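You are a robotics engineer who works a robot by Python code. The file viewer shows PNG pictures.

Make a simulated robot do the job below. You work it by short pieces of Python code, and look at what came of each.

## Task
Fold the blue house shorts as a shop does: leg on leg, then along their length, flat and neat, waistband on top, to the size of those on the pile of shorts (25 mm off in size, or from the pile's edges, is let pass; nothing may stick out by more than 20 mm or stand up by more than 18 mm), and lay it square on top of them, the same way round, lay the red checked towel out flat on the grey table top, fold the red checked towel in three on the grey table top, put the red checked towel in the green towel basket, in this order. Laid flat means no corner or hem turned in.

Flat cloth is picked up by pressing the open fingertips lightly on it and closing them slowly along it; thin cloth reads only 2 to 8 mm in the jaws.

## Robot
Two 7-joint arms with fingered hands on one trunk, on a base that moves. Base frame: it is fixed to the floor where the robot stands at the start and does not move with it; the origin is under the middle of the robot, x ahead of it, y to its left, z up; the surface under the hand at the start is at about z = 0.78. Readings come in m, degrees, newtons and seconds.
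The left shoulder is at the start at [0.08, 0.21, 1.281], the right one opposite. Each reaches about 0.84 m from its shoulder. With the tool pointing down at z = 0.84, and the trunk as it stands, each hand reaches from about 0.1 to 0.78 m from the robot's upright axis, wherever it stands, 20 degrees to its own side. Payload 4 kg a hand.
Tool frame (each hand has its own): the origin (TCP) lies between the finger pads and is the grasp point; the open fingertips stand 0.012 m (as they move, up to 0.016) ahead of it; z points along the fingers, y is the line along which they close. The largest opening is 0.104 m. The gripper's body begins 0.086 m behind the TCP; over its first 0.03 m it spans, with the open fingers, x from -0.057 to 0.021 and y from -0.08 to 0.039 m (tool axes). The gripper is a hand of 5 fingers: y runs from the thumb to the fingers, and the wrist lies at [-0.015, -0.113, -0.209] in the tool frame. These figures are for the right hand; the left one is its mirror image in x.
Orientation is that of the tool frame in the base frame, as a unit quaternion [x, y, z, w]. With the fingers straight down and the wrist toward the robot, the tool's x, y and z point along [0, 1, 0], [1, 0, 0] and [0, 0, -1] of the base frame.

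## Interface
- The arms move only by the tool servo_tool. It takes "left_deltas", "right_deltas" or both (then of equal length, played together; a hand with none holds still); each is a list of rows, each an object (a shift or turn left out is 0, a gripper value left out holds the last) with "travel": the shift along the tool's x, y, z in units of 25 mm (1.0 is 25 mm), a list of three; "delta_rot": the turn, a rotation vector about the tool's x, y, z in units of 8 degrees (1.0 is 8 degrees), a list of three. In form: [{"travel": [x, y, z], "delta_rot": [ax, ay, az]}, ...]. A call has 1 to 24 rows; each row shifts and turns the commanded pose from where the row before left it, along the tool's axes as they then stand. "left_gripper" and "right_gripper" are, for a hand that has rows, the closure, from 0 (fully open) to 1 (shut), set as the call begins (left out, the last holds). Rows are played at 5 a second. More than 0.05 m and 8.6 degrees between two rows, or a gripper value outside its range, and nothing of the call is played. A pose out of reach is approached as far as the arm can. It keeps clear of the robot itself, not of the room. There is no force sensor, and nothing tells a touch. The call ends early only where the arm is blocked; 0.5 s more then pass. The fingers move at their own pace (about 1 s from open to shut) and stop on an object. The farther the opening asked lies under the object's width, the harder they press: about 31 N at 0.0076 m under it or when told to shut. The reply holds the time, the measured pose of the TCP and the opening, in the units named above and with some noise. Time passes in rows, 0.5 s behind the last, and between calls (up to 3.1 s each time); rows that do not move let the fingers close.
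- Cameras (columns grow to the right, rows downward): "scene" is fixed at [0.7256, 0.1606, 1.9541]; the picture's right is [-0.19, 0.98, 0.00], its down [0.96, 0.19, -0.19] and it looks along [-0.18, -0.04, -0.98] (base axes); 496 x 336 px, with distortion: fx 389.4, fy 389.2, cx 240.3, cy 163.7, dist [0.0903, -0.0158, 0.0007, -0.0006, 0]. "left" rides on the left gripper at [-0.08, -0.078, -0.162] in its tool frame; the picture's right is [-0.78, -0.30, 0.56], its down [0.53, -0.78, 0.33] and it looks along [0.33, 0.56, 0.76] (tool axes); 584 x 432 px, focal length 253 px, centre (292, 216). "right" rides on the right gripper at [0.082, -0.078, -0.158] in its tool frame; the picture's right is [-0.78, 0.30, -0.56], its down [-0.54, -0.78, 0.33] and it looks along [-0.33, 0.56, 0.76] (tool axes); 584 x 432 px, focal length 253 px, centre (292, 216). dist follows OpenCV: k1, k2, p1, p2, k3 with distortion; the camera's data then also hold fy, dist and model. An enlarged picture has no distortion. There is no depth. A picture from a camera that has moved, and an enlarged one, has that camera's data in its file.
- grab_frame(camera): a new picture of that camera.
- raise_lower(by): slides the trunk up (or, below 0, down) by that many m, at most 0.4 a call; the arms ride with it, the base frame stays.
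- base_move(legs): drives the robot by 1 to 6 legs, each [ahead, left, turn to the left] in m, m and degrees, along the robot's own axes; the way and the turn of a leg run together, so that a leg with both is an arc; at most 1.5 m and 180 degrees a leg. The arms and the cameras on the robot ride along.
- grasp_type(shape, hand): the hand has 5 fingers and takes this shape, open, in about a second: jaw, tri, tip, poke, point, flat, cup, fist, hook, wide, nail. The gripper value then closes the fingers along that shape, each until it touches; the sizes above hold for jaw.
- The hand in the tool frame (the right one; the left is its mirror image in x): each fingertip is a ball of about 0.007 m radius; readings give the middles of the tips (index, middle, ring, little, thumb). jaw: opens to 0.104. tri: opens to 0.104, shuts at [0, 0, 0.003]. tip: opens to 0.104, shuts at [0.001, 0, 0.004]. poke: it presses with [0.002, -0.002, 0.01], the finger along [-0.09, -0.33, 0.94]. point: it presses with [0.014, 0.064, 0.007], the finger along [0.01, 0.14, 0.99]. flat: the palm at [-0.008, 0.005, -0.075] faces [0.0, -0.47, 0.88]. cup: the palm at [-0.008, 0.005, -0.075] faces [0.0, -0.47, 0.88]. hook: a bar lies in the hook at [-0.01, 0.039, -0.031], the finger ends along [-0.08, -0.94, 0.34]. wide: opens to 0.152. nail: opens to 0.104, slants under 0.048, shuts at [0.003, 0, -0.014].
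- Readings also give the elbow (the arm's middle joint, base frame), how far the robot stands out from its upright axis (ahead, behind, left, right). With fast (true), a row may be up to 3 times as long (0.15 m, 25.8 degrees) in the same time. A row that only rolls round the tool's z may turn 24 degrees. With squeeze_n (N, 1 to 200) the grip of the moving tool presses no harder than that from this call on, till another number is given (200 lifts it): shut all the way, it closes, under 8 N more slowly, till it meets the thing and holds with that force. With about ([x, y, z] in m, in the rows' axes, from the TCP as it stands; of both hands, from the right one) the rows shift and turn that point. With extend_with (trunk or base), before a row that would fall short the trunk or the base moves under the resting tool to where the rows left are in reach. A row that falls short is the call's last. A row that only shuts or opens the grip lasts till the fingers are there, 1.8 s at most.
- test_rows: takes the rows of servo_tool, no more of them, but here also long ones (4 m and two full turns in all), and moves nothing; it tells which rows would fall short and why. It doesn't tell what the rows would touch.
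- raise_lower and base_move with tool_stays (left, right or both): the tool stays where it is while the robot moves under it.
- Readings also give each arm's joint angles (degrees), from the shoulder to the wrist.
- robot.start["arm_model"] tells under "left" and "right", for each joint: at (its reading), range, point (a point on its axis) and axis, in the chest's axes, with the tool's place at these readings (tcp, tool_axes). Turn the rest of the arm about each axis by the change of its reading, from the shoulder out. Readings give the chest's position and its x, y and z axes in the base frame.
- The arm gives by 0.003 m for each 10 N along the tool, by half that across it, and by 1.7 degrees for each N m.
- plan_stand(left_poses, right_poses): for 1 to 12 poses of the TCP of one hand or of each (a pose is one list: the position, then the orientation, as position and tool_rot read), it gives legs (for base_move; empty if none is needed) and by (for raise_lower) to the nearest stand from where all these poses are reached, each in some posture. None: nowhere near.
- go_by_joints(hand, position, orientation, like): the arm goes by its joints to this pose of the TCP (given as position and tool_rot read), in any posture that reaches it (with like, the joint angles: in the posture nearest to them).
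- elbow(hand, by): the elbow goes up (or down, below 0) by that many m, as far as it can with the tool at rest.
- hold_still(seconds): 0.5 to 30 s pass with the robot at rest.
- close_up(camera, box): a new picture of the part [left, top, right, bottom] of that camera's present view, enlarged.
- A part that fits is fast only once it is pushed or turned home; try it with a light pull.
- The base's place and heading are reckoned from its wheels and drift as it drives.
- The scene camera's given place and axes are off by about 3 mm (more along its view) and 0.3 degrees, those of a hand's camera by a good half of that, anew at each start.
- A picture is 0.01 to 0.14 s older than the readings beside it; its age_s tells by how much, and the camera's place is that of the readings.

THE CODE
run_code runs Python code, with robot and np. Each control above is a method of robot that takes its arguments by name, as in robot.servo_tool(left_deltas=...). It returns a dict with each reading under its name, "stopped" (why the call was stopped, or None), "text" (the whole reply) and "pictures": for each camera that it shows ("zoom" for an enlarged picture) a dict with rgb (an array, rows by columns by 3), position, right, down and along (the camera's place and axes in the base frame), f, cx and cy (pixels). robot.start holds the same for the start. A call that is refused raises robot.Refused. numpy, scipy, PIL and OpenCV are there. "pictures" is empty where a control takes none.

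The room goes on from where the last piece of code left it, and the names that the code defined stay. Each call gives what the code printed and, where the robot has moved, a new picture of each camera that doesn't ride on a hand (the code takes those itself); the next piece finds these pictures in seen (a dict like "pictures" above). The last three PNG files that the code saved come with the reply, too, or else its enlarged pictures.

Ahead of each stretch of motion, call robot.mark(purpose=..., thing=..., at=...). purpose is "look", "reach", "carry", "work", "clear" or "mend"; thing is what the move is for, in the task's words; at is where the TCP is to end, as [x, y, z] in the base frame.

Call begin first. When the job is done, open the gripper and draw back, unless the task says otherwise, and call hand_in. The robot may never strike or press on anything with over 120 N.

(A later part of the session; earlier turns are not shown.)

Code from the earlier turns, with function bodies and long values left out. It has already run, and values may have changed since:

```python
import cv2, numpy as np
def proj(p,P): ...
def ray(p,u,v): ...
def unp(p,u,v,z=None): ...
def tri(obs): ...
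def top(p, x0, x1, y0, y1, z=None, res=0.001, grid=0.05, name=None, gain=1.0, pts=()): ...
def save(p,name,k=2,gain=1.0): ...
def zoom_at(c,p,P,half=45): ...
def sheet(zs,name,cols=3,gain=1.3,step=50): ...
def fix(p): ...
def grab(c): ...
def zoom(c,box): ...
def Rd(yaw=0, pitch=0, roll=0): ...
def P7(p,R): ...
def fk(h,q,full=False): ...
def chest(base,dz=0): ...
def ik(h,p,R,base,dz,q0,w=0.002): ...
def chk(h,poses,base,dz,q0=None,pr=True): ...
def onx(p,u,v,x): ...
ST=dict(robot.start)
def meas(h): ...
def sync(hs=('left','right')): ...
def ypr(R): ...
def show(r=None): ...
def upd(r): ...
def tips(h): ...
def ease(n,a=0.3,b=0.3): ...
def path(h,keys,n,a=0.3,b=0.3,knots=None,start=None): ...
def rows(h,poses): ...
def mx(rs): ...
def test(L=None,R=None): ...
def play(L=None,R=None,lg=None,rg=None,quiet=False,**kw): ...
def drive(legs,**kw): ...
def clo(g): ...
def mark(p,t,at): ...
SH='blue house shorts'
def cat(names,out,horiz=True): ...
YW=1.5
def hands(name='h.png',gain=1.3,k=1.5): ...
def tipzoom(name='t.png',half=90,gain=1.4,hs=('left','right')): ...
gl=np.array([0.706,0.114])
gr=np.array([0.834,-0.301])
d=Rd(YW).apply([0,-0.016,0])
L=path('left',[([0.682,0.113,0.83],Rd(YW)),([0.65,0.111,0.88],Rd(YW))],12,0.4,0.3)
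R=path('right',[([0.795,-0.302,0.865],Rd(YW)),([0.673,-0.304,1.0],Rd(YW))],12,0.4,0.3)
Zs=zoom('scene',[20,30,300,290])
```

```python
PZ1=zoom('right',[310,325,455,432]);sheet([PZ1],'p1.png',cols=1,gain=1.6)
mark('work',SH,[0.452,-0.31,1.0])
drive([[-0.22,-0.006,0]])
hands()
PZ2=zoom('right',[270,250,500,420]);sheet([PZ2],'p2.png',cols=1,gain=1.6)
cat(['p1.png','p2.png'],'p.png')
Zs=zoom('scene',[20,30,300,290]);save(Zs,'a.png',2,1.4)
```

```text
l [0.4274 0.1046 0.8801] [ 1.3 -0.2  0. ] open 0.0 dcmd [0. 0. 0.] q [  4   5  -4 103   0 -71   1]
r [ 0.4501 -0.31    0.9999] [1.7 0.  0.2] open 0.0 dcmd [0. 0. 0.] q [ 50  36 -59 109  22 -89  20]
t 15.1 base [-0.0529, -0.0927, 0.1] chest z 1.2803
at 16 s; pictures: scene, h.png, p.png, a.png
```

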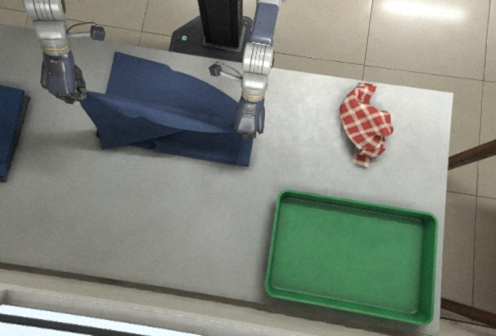

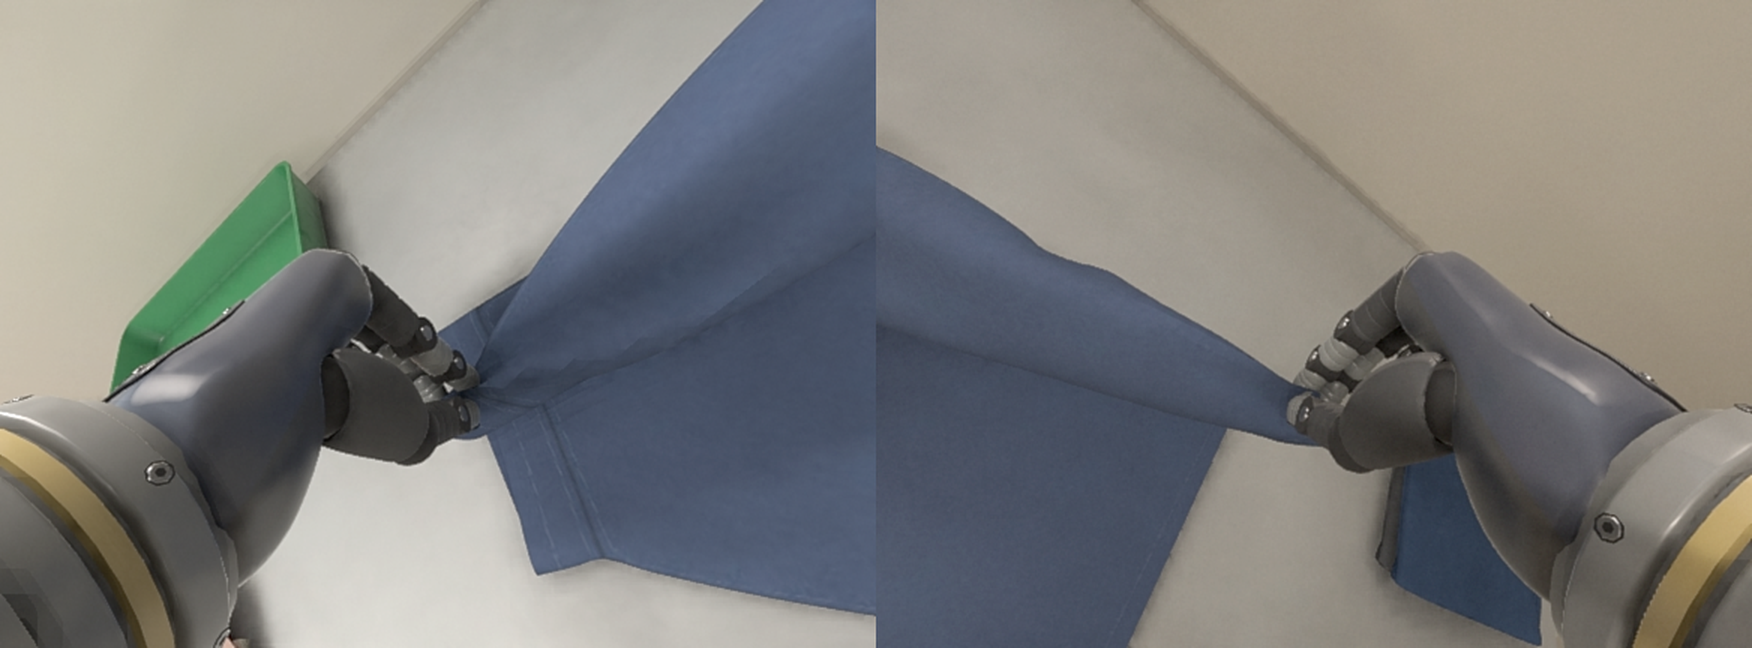

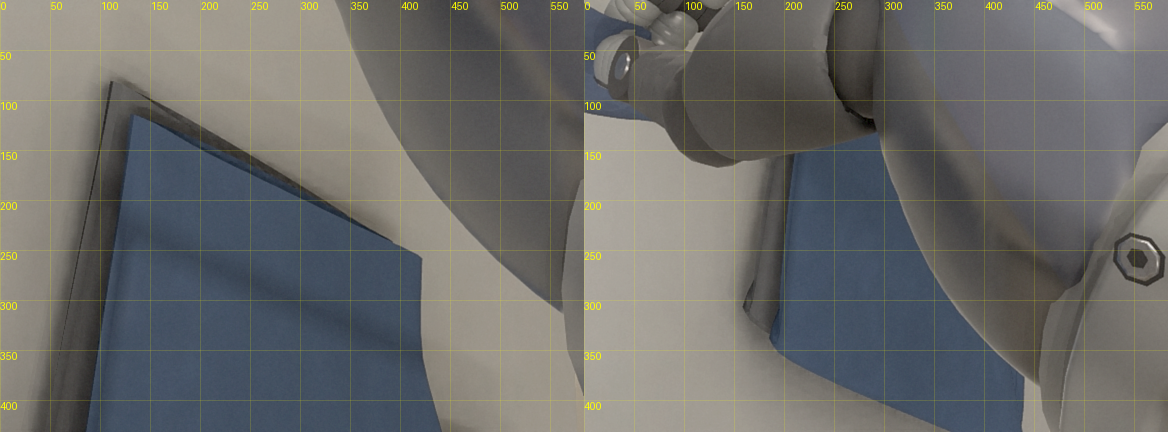

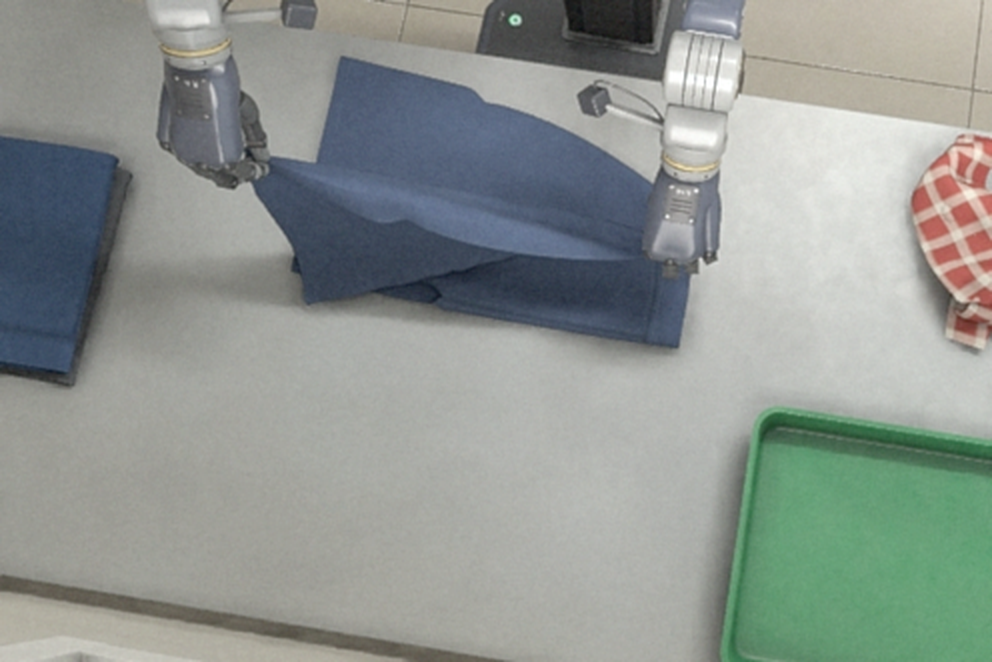

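```python
mark('work',SH,[0.30,-0.315,0.86])
L=path('left',[([0.385,0.104,0.838],Rd(YW,50))],10,0.3,0.3)
R=path('right',[([0.37,-0.313,0.94],Rd(YW,25)),([0.297,-0.315,0.86],Rd(YW,50))],10,0.3,0.3)
t=test(L,R)
if 'every row is in reach' in t:
    play(L,R)
    hands()
    Zs=zoom('scene',[60,20,280,200]);save(Zs,'a.png',2,1.4)
```

```text
L max (np.float64(0.008), np.float64(7.1))
R max (np.float64(0.031), np.float64(7.1))
every row is in reach
left fingertips at the last pose, as now bent (base frame): [[0.39, 0.095, 0.837], [0.39, 0.115, 0.838], [0.384, 0.132, 0.838], [0.375, 0.147, 0.846], [0.38, 0.103, 0.825]]
right fingertips at the last pose, as now bent (base frame): [[0.303, -0.312, 0.86], [0.301, -0.326, 0.858], [0.297, -0.342, 0.859], [0.29, -0.358, 0.868], [0.293, -0.314, 0.85]]
l [0.3843 0.1042 0.8382] [ 1.5 49.9 -0.1] open 0.0 dcmd [-0.7  0.2  0.2] q [  0 -26   0  86   2  27  -2]
r [ 0.2973 -0.3148  0.8599] [ 1.3 49.9  0.2] open 0.0 dcmd [ 0.3  0.2 -0.1] q [-24 -44   8  95  27  37 -15]
t 20.4 base [-0.0528, -0.0927, 0.1] chest z 1.2805
at 21 s; pictures: scene, h.png, a.png
```

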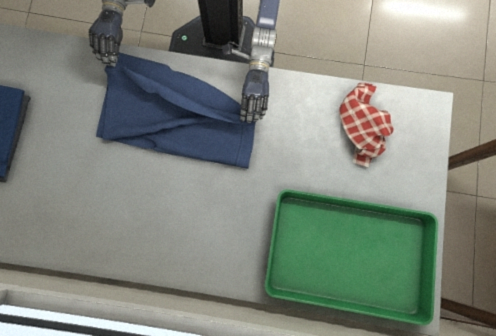

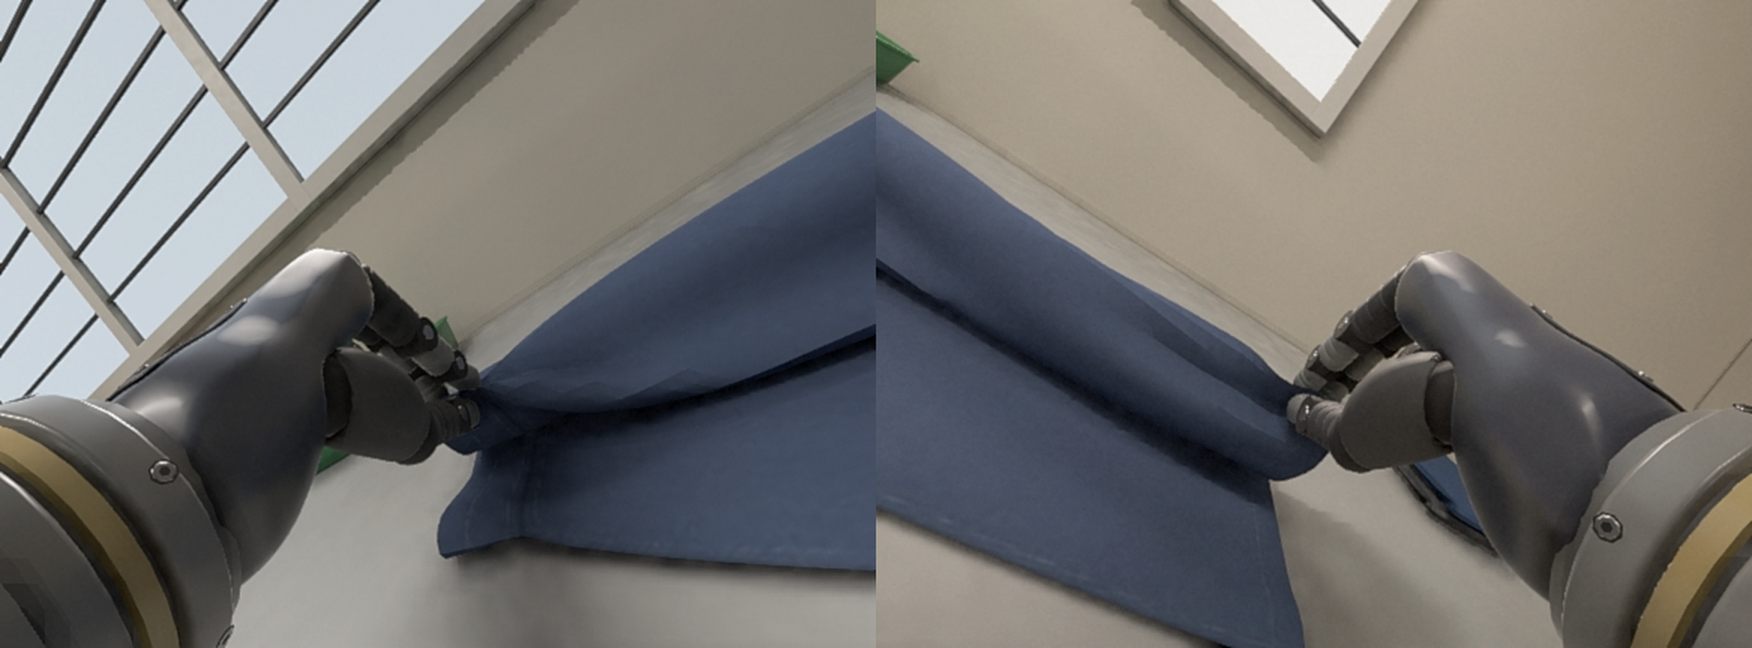

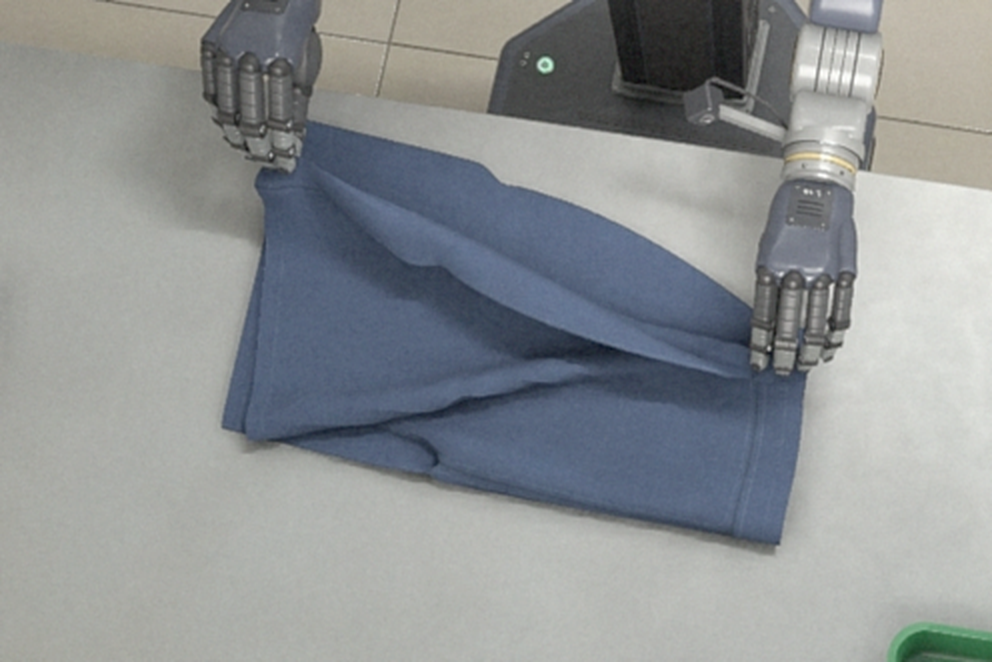

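```python
top(Zs,0.17,0.62,-0.42,0.2,z=0.792,res=0.0006,name='a.png',gain=1.5)
z1=zoom('left',[260,180,584,420]);z2=zoom('right',[0,150,380,432])
save({'rgb':np.hstack([z1['rgb'],z2['rgb']])},'b.png',1.5,1.6)
```

```text
at 21 s; pictures: a.png, b.png
```

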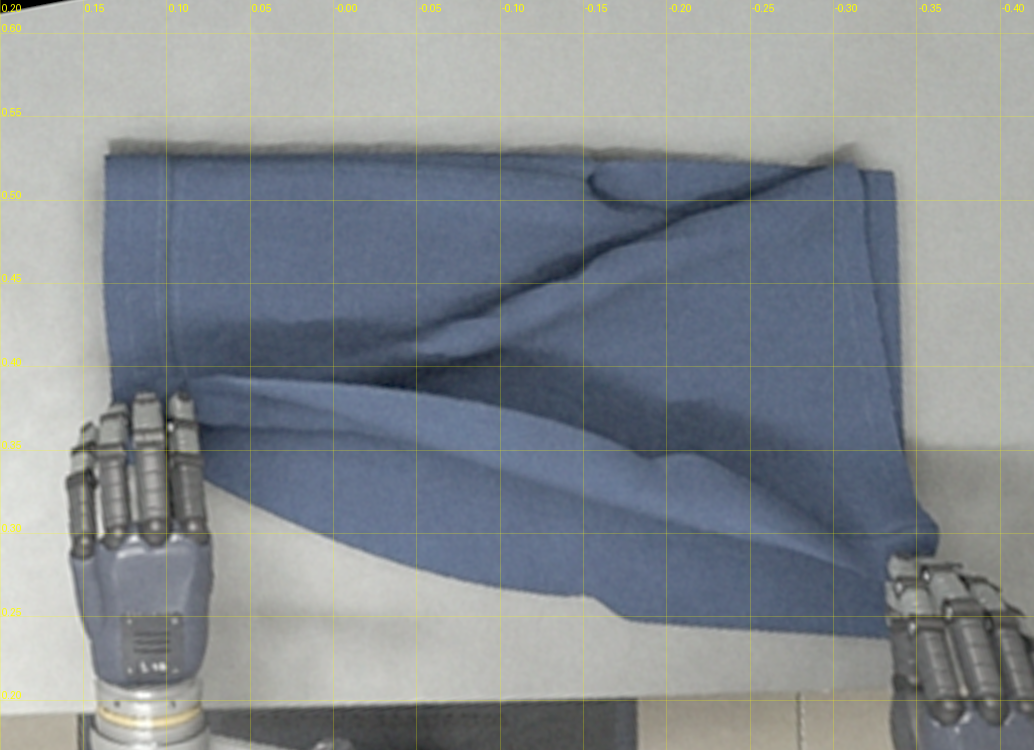

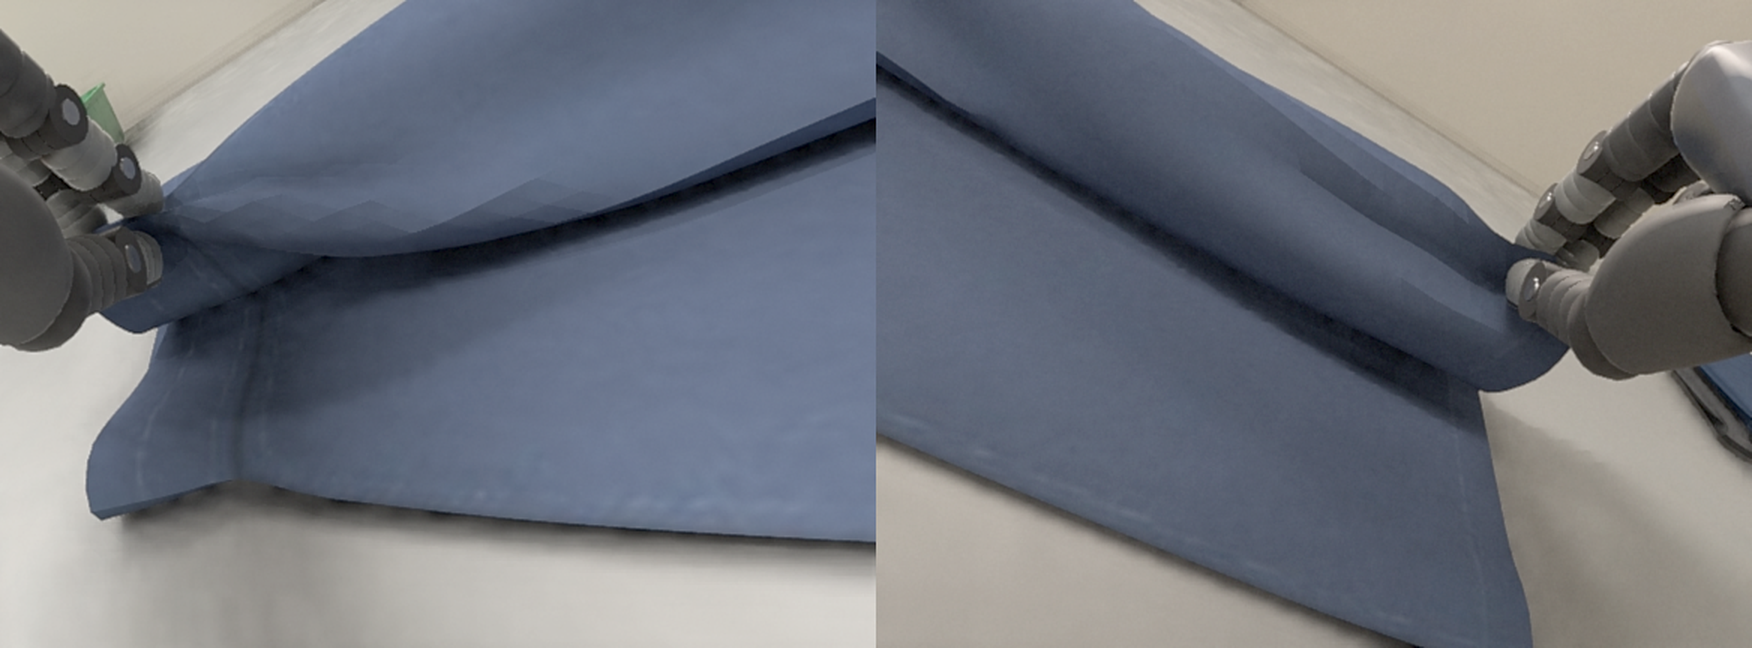

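```python
mark('mend',SH,[0.54,-0.308,1.052])
L=path('left',[([0.455,0.106,0.895],Rd(YW,42)),([0.532,0.108,0.938],Rd(YW,35))],13,0.3,0.4)
R=path('right',[([0.42,-0.313,0.975],Rd(YW,42)),([0.543,-0.308,1.052],Rd(YW,35))],13,0.3,0.4)
t=test(L,R)
if 'every row is in reach' in t:
    play(L,R)
    hands()
    Zs=zoom('scene',[30,30,280,220]);save(Zs,'a.png',2,1.5)
```

```text
L max (np.float64(0.021), np.float64(1.9))
R max (np.float64(0.037), np.float64(1.8))
every row is in reach
left fingertips at the last pose, as now bent (base frame): [[0.536, 0.099, 0.936], [0.536, 0.119, 0.937], [0.531, 0.136, 0.938], [0.525, 0.151, 0.949], [0.524, 0.107, 0.928]]
right fingertips at the last pose, as now bent (base frame): [[0.549, -0.305, 1.052], [0.546, -0.319, 1.049], [0.542, -0.335, 1.051], [0.537, -0.351, 1.062], [0.536, -0.307, 1.045]]
l [0.5322 0.1078 0.9382] [ 1.4 35.3 -0. ] open 0.0 dcmd [ 0.2 -0.2  0.2] q [  7   3  -6  96  -1 -26   2]
r [ 0.5418 -0.3082  1.0521] [ 1.5 35.2  0. ] open 0.0 dcmd [-1.2 -0.2  0.1] q [  2  14   2 107   7 -50  -7]
t 24.3 base [-0.0528, -0.0927, 0.1] chest z 1.2805
at 25 s; pictures: scene, h.png, a.png
```

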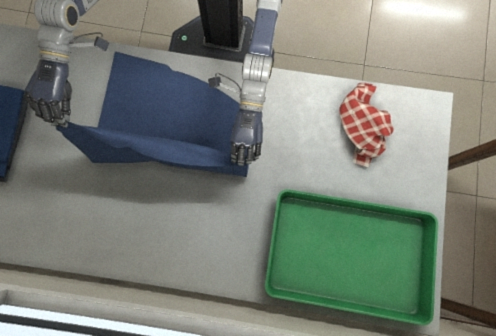

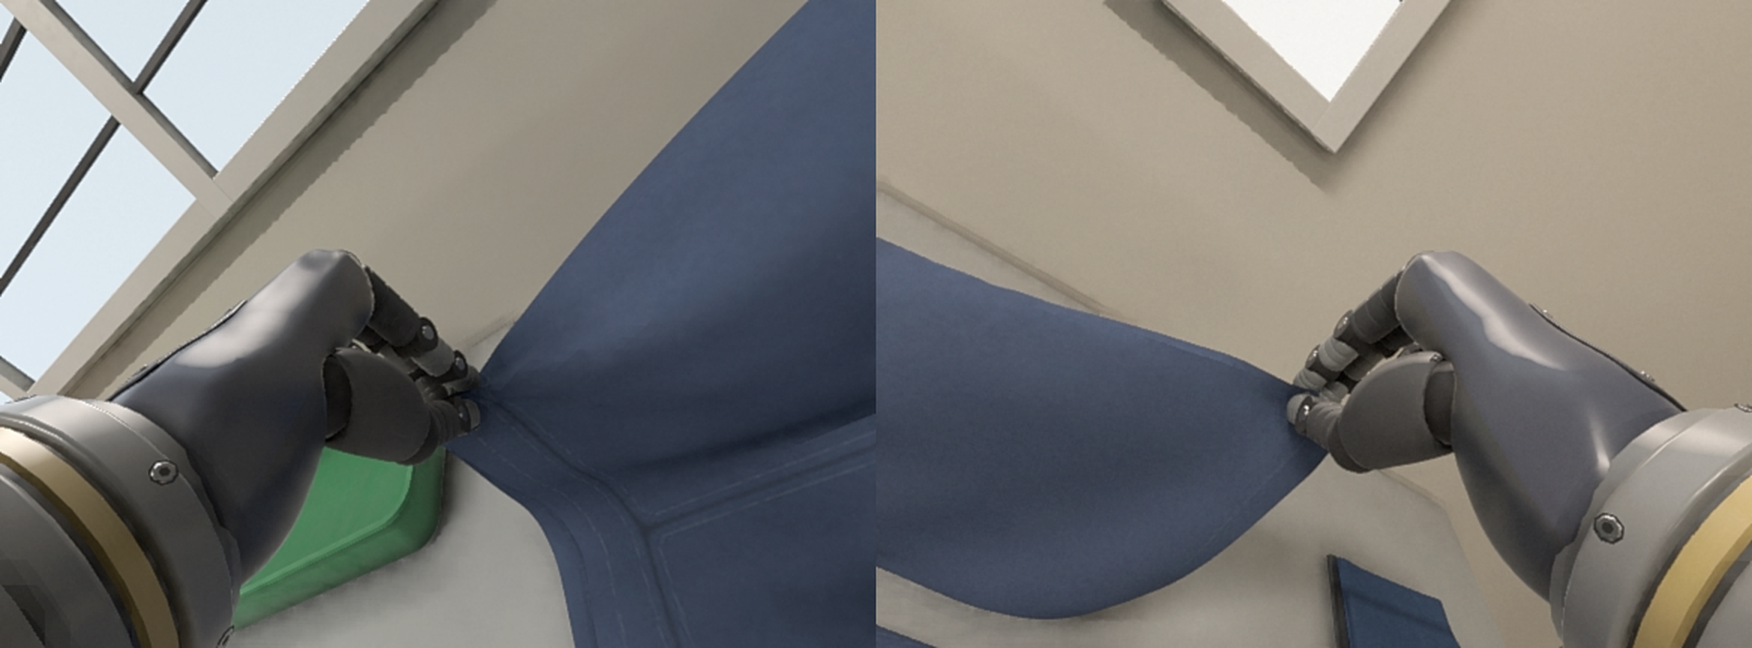

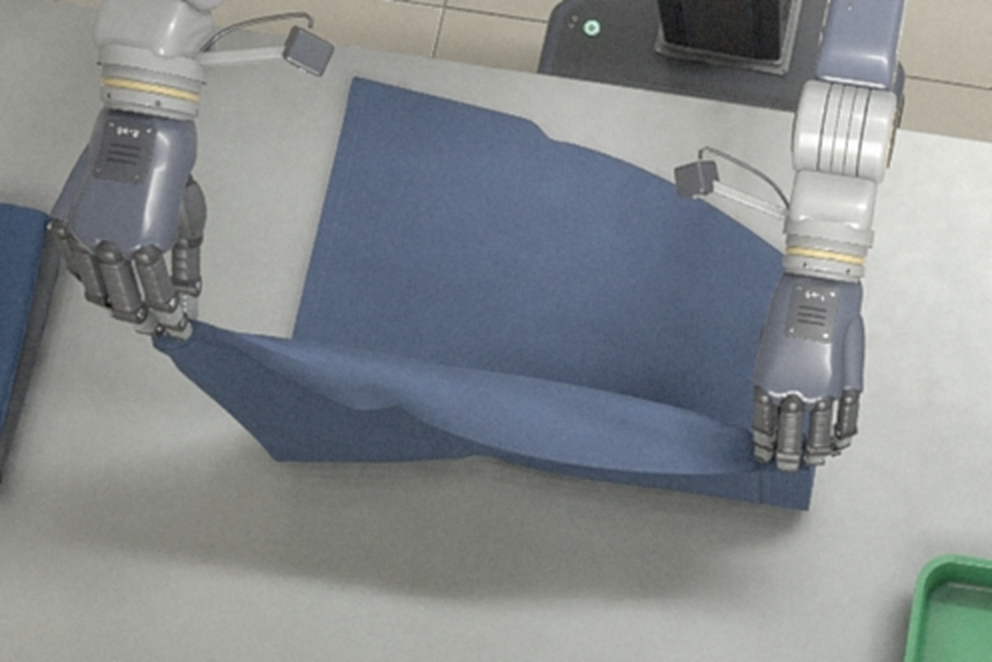

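```python
mark('work',SH,[0.285,-0.319,0.82])
kn=[0,0.38,0.56,1]
L=path('left',[([0.434,0.106,0.843],Rd(YW,45)),([0.392,0.105,0.820],Rd(YW,50)),([0.388,0.105,0.818],Rd(YW,50))],20,0.2,0.3,knots=kn)
R=path('right',[([0.445,-0.312,0.955],Rd(YW,42)),([0.398,-0.315,0.911],Rd(YW,45)),([0.287,-0.317,0.820],Rd(YW,50))],20,0.2,0.3,knots=kn)
print([round(float(np.linalg.norm(a[0]-b[0])),3) for a,b in zip(L,R)])
t=test(L,R)
if 'every row is in reach' in t:
    play(L,R)
    hands()
    Zs=zoom('scene',[60,20,280,200]);top(Zs,0.17,0.62,-0.42,0.2,z=0.792,res=0.0006,name='a.png',gain=1.5)
```

```text
[0.432, 0.432, 0.433, 0.434, 0.434, 0.434, 0.433, 0.433, 0.432, 0.431, 0.428, 0.427, 0.426, 0.427, 0.428, 0.43, 0.431, 0.433, 0.433, 0.434]
L max (np.float64(0.024), np.float64(1.8))
R max (np.float64(0.024), np.float64(1.2))
every row is in reach
left fingertips at the last pose, as now bent (base frame): [[0.392, 0.096, 0.816], [0.393, 0.116, 0.818], [0.387, 0.133, 0.818], [0.378, 0.148, 0.827], [0.383, 0.104, 0.806]]
right fingertips at the last pose, as now bent (base frame): [[0.293, -0.314, 0.821], [0.291, -0.328, 0.818], [0.287, -0.344, 0.819], [0.279, -0.36, 0.828], [0.282, -0.316, 0.811]]
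l [0.3878 0.1049 0.8186] [ 1.7 50.1 -0.3] open 0.0 dcmd [-0.2 -0.1  0.6] q [ -2 -23   1  80   4  30  -2]
r [ 0.2865 -0.3176  0.8194] [ 1.6 50.2 -0.2] open 0.0 dcmd [-0.5 -0.6 -0.6] q [-30 -41   8  85  32  46 -17]
t 30.2 base [-0.0528, -0.0927, 0.1] chest z 1.2805
at 30 s; pictures: scene, h.png, a.png
```

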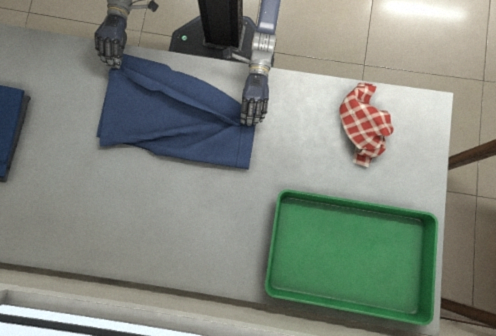

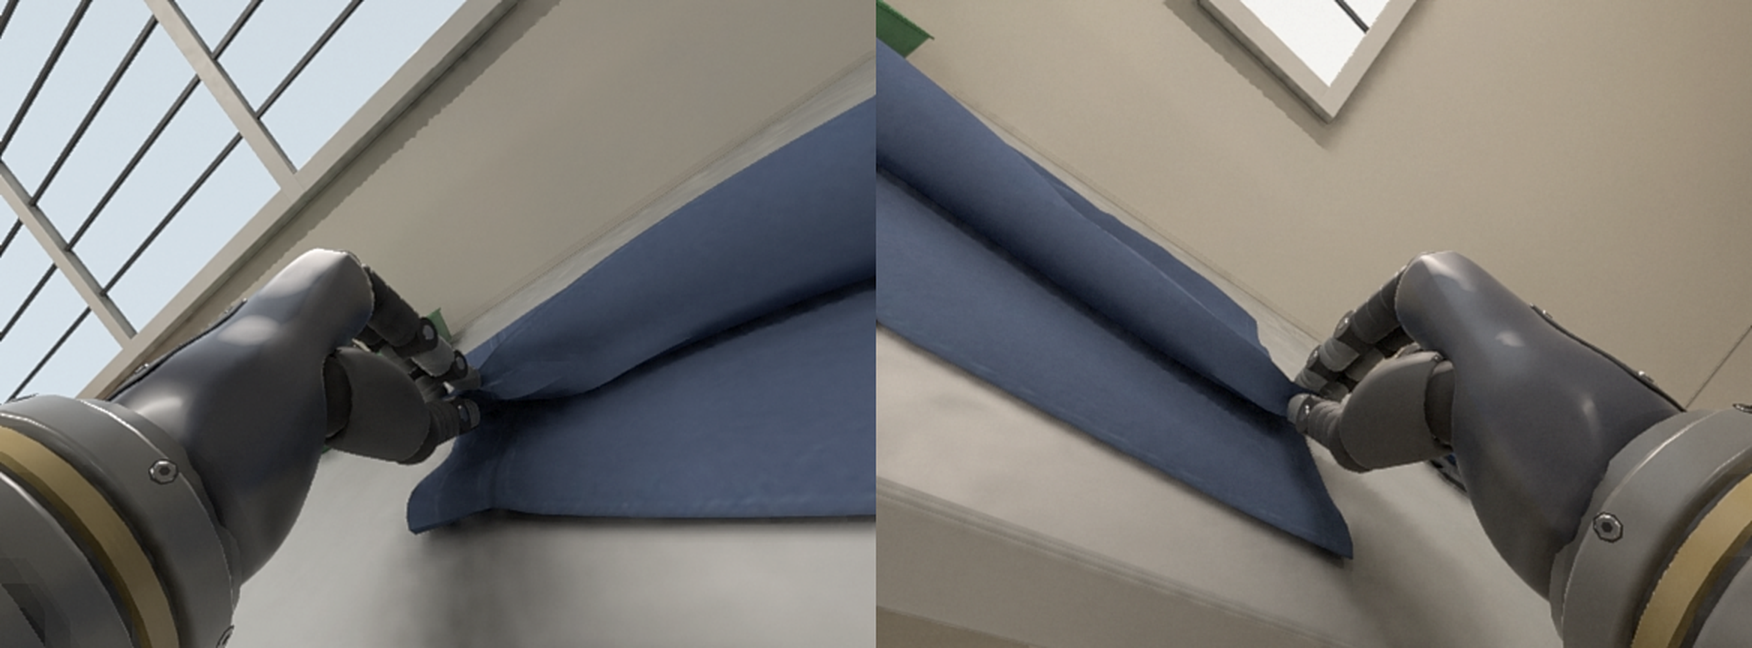

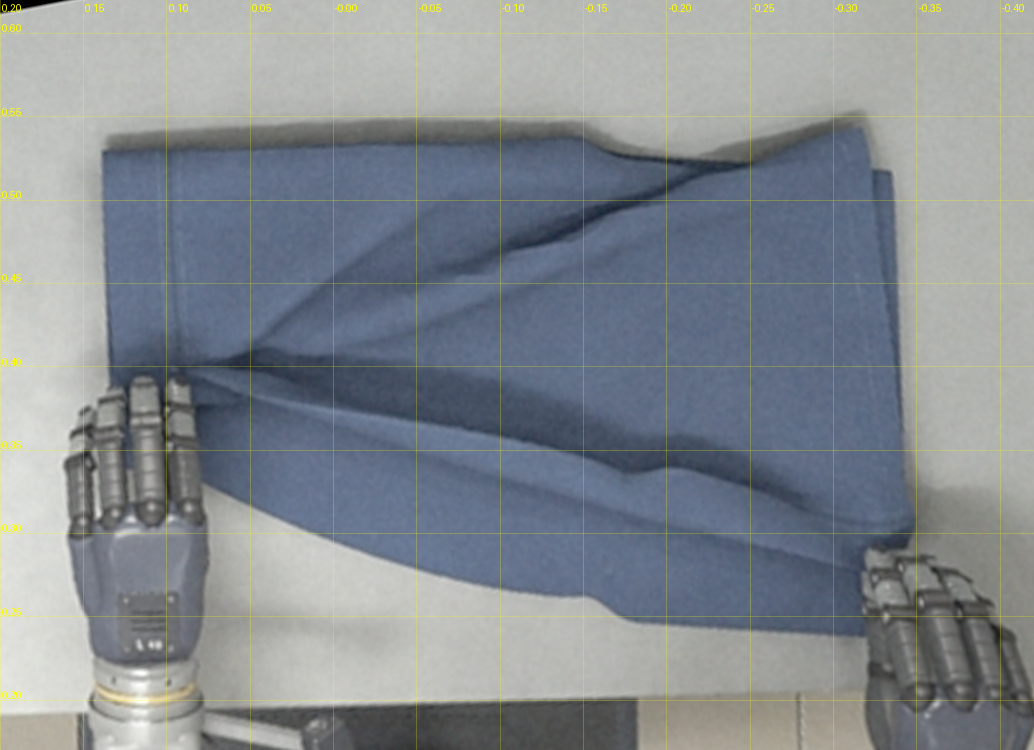

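```python
mark('work',SH,[0.262,-0.321,0.815])
R=path('right',[([0.262,-0.321,0.815],Rd(YW,55))],5,0.3,0.4)
play(None,R)
hands()
Zs=zoom('scene',[60,20,280,200]);top(Zs,0.17,0.62,-0.42,0.2,z=0.792,res=0.0006,name='a.png',gain=1.5);
```

```text
l [0.3875 0.1044 0.8186] [ 1.5 50.  -0.3] open 0.0 dcmd [-0.5 -0.6  0.6] q [ -2 -23   1  80   4  30  -2]
r [ 0.2622 -0.3201  0.8151] [ 1.6 54.9 -0.1] open 0.0 dcmd [0.2 0.9 0.1] q [-32 -42   6  79  32  58 -15]
t 31.7 base [-0.0528, -0.0927, 0.1] chest z 1.2804
at 32 s; pictures: scene, h.png, a.png
```

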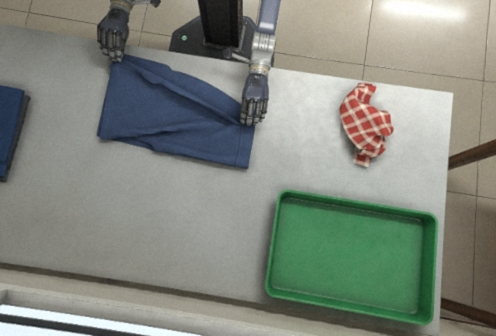

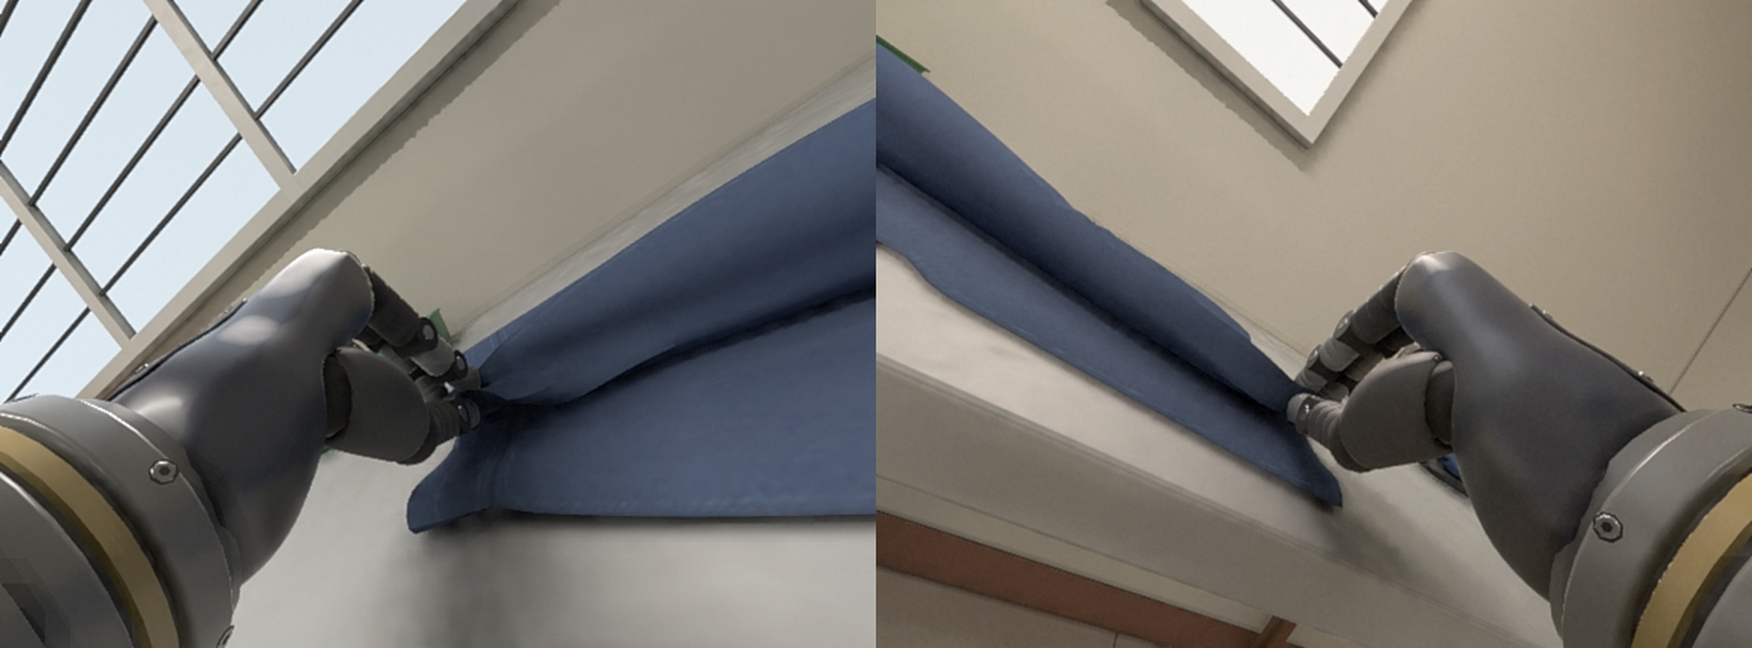

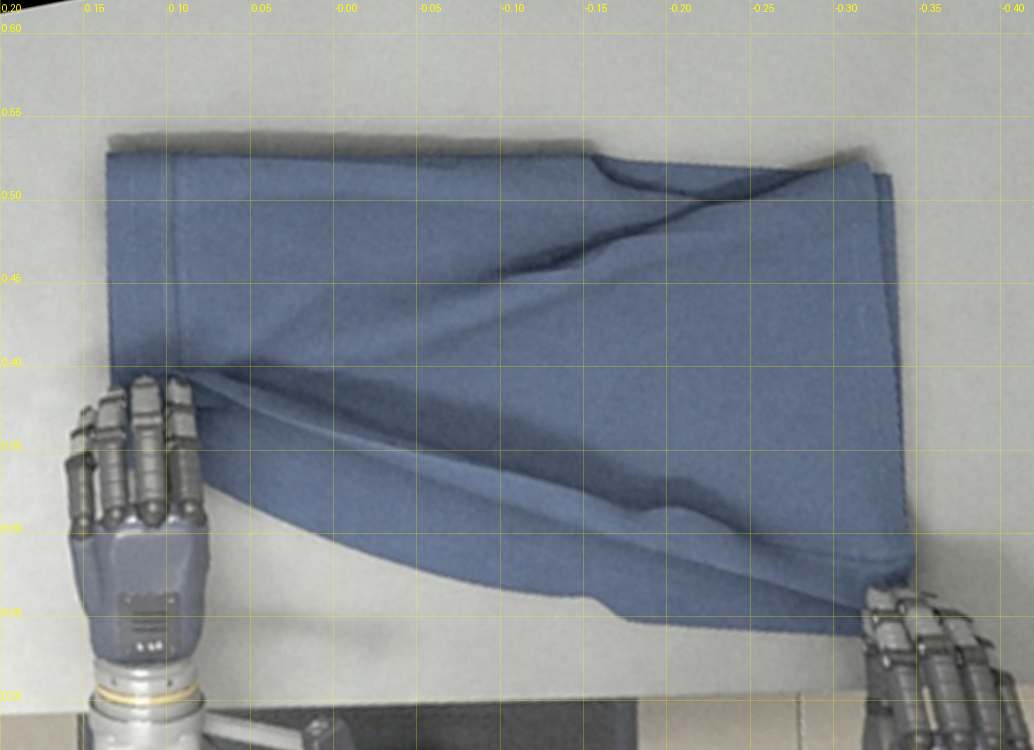

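```python
mark('clear',SH,[0.225,-0.321,0.87])
L=path('left',[([0.372,0.105,0.826],Rd(YW,50)),([0.335,0.108,0.875],Rd(YW,35))],8,0.5,0.3)
R=path('right',[([0.248,-0.321,0.822],Rd(YW,53)),([0.225,-0.321,0.875],Rd(YW,40))],8,0.5,0.3)
t=test(L,R)
if 'every row is in reach' in t:
    play(L,R,lg=clo(0.03),rg=clo(0.03))
    hands()
    Zs=zoom('scene',[60,20,280,200]);top(Zs,0.17,0.62,-0.42,0.2,z=0.792,res=0.0006,name='a.png',gain=1.5);
```

```text
L max (np.float64(0.016), np.float64(3.8))
R max (np.float64(0.015), np.float64(3.3))
every row is in reach
left fingertips at the last pose, as now bent (base frame): [[0.338, 0.099, 0.872], [0.339, 0.119, 0.873], [0.334, 0.136, 0.875], [0.328, 0.151, 0.885], [0.327, 0.108, 0.864]]
right fingertips at the last pose, as now bent (base frame): [[0.231, -0.318, 0.875], [0.228, -0.332, 0.872], [0.225, -0.348, 0.874], [0.219, -0.364, 0.884], [0.219, -0.32, 0.867]]
l [0.3352 0.1083 0.8749] [ 1.5 35.3 -0. ] open 0.0325 dcmd [ 0.2  0.3 -0.1] q [  0 -37   1 109   4   0  -3]
r [ 0.2245 -0.3207  0.8743] [ 1.5 40.  -0.2] open 0.031 dcmd [-0.5  0.3 -0.7] q [-24 -60   4 108  37  33 -24]
t 34.5 base [-0.0528, -0.0927, 0.1] chest z 1.2804
at 34 s; pictures: scene, h.png, a.png
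```

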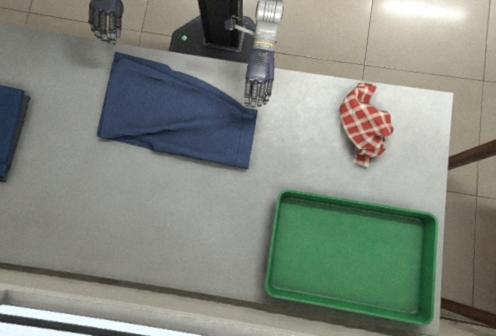

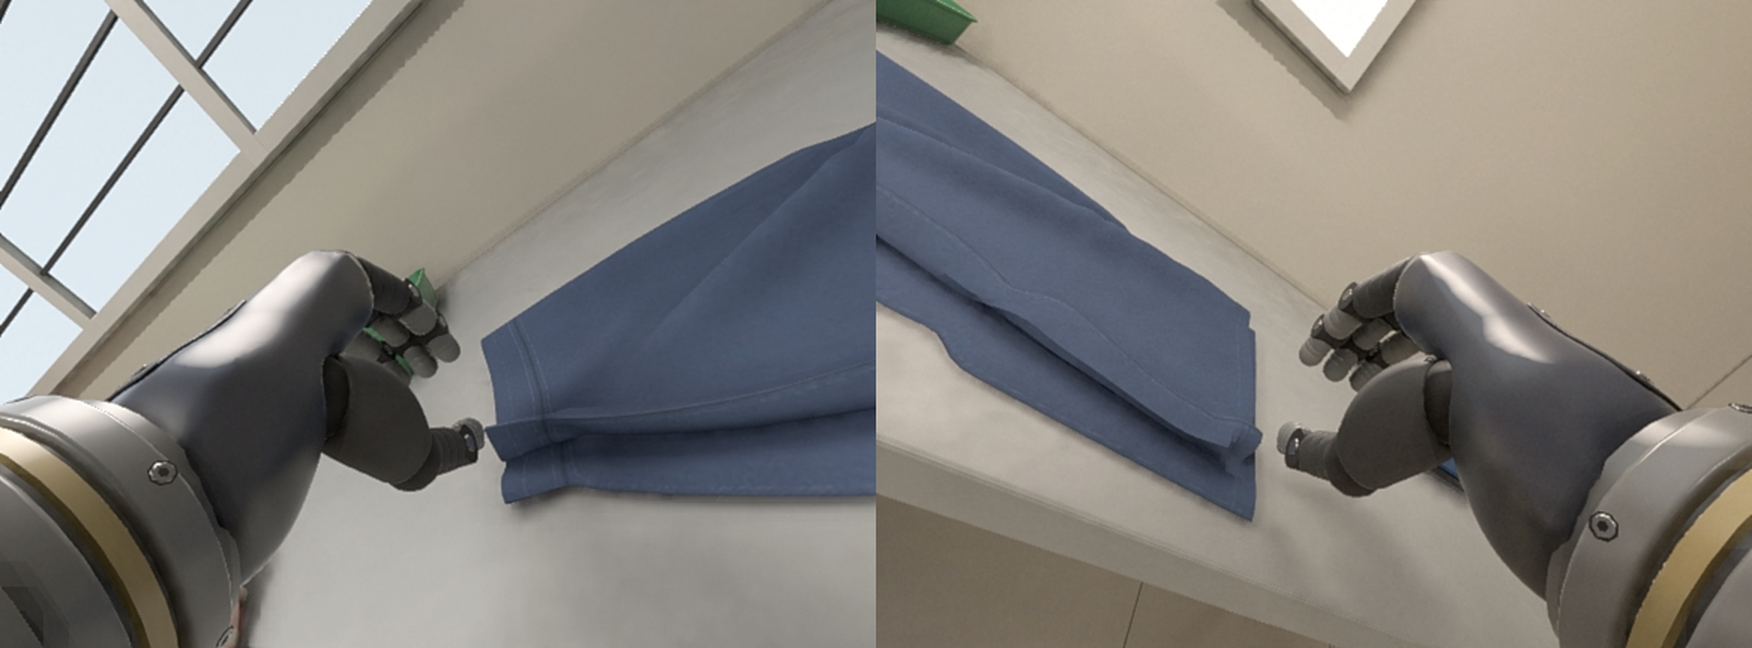

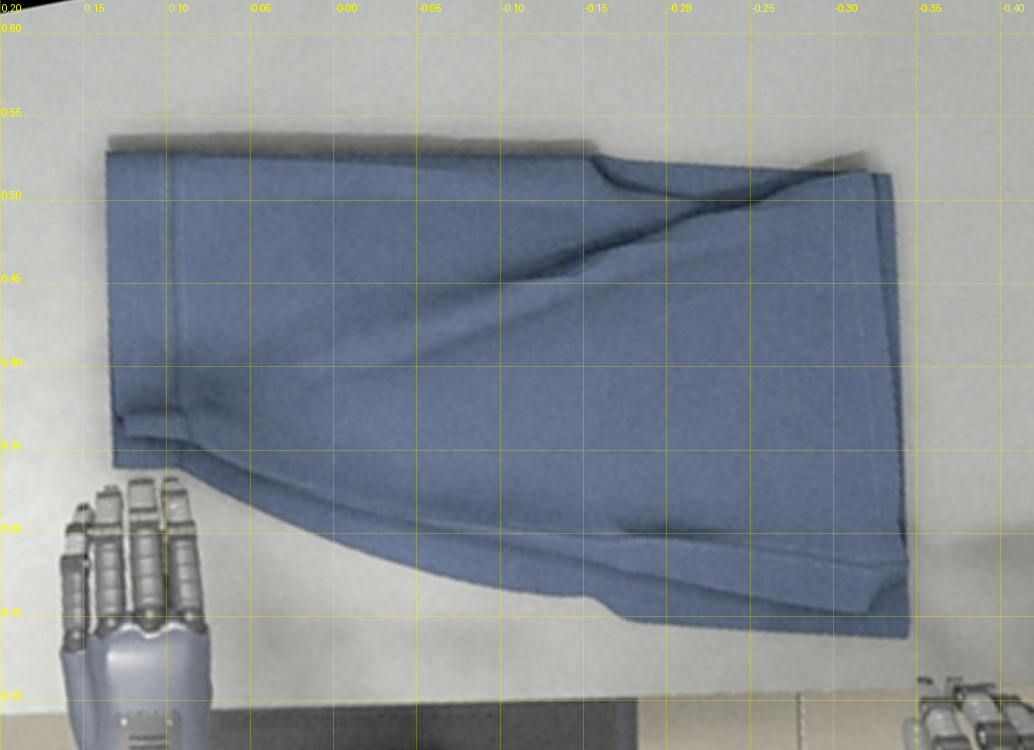

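```python
z1=zoom('left',[300,200,584,400]);z2=zoom('right',[0,110,290,360])
save({'rgb':np.hstack([z1['rgb'],z2['rgb']])},'a.png',1.5,1.7)
z3=zoom('left',[310,255,410,345]);z4=zoom('right',[190,255,290,355])
save({'rgb':np.hstack([z3['rgb'],z4['rgb']])},'b.png',1.5,1.7)
z5=zoom('scene',[100,45,190,105]);z6=zoom('scene',[180,70,270,130]);z7=zoom('scene',[90,100,180,160]);z8=zoom('scene',[170,110,260,170])
save({'rgb':np.vstack([np.hstack([z5['rgb'],z6['rgb']]),np.hstack([z7['rgb'],z8['rgb']])])},'c.png',1.7,1.8)
```

```text
at 34 s; pictures: a.png, b.png, c.png
```

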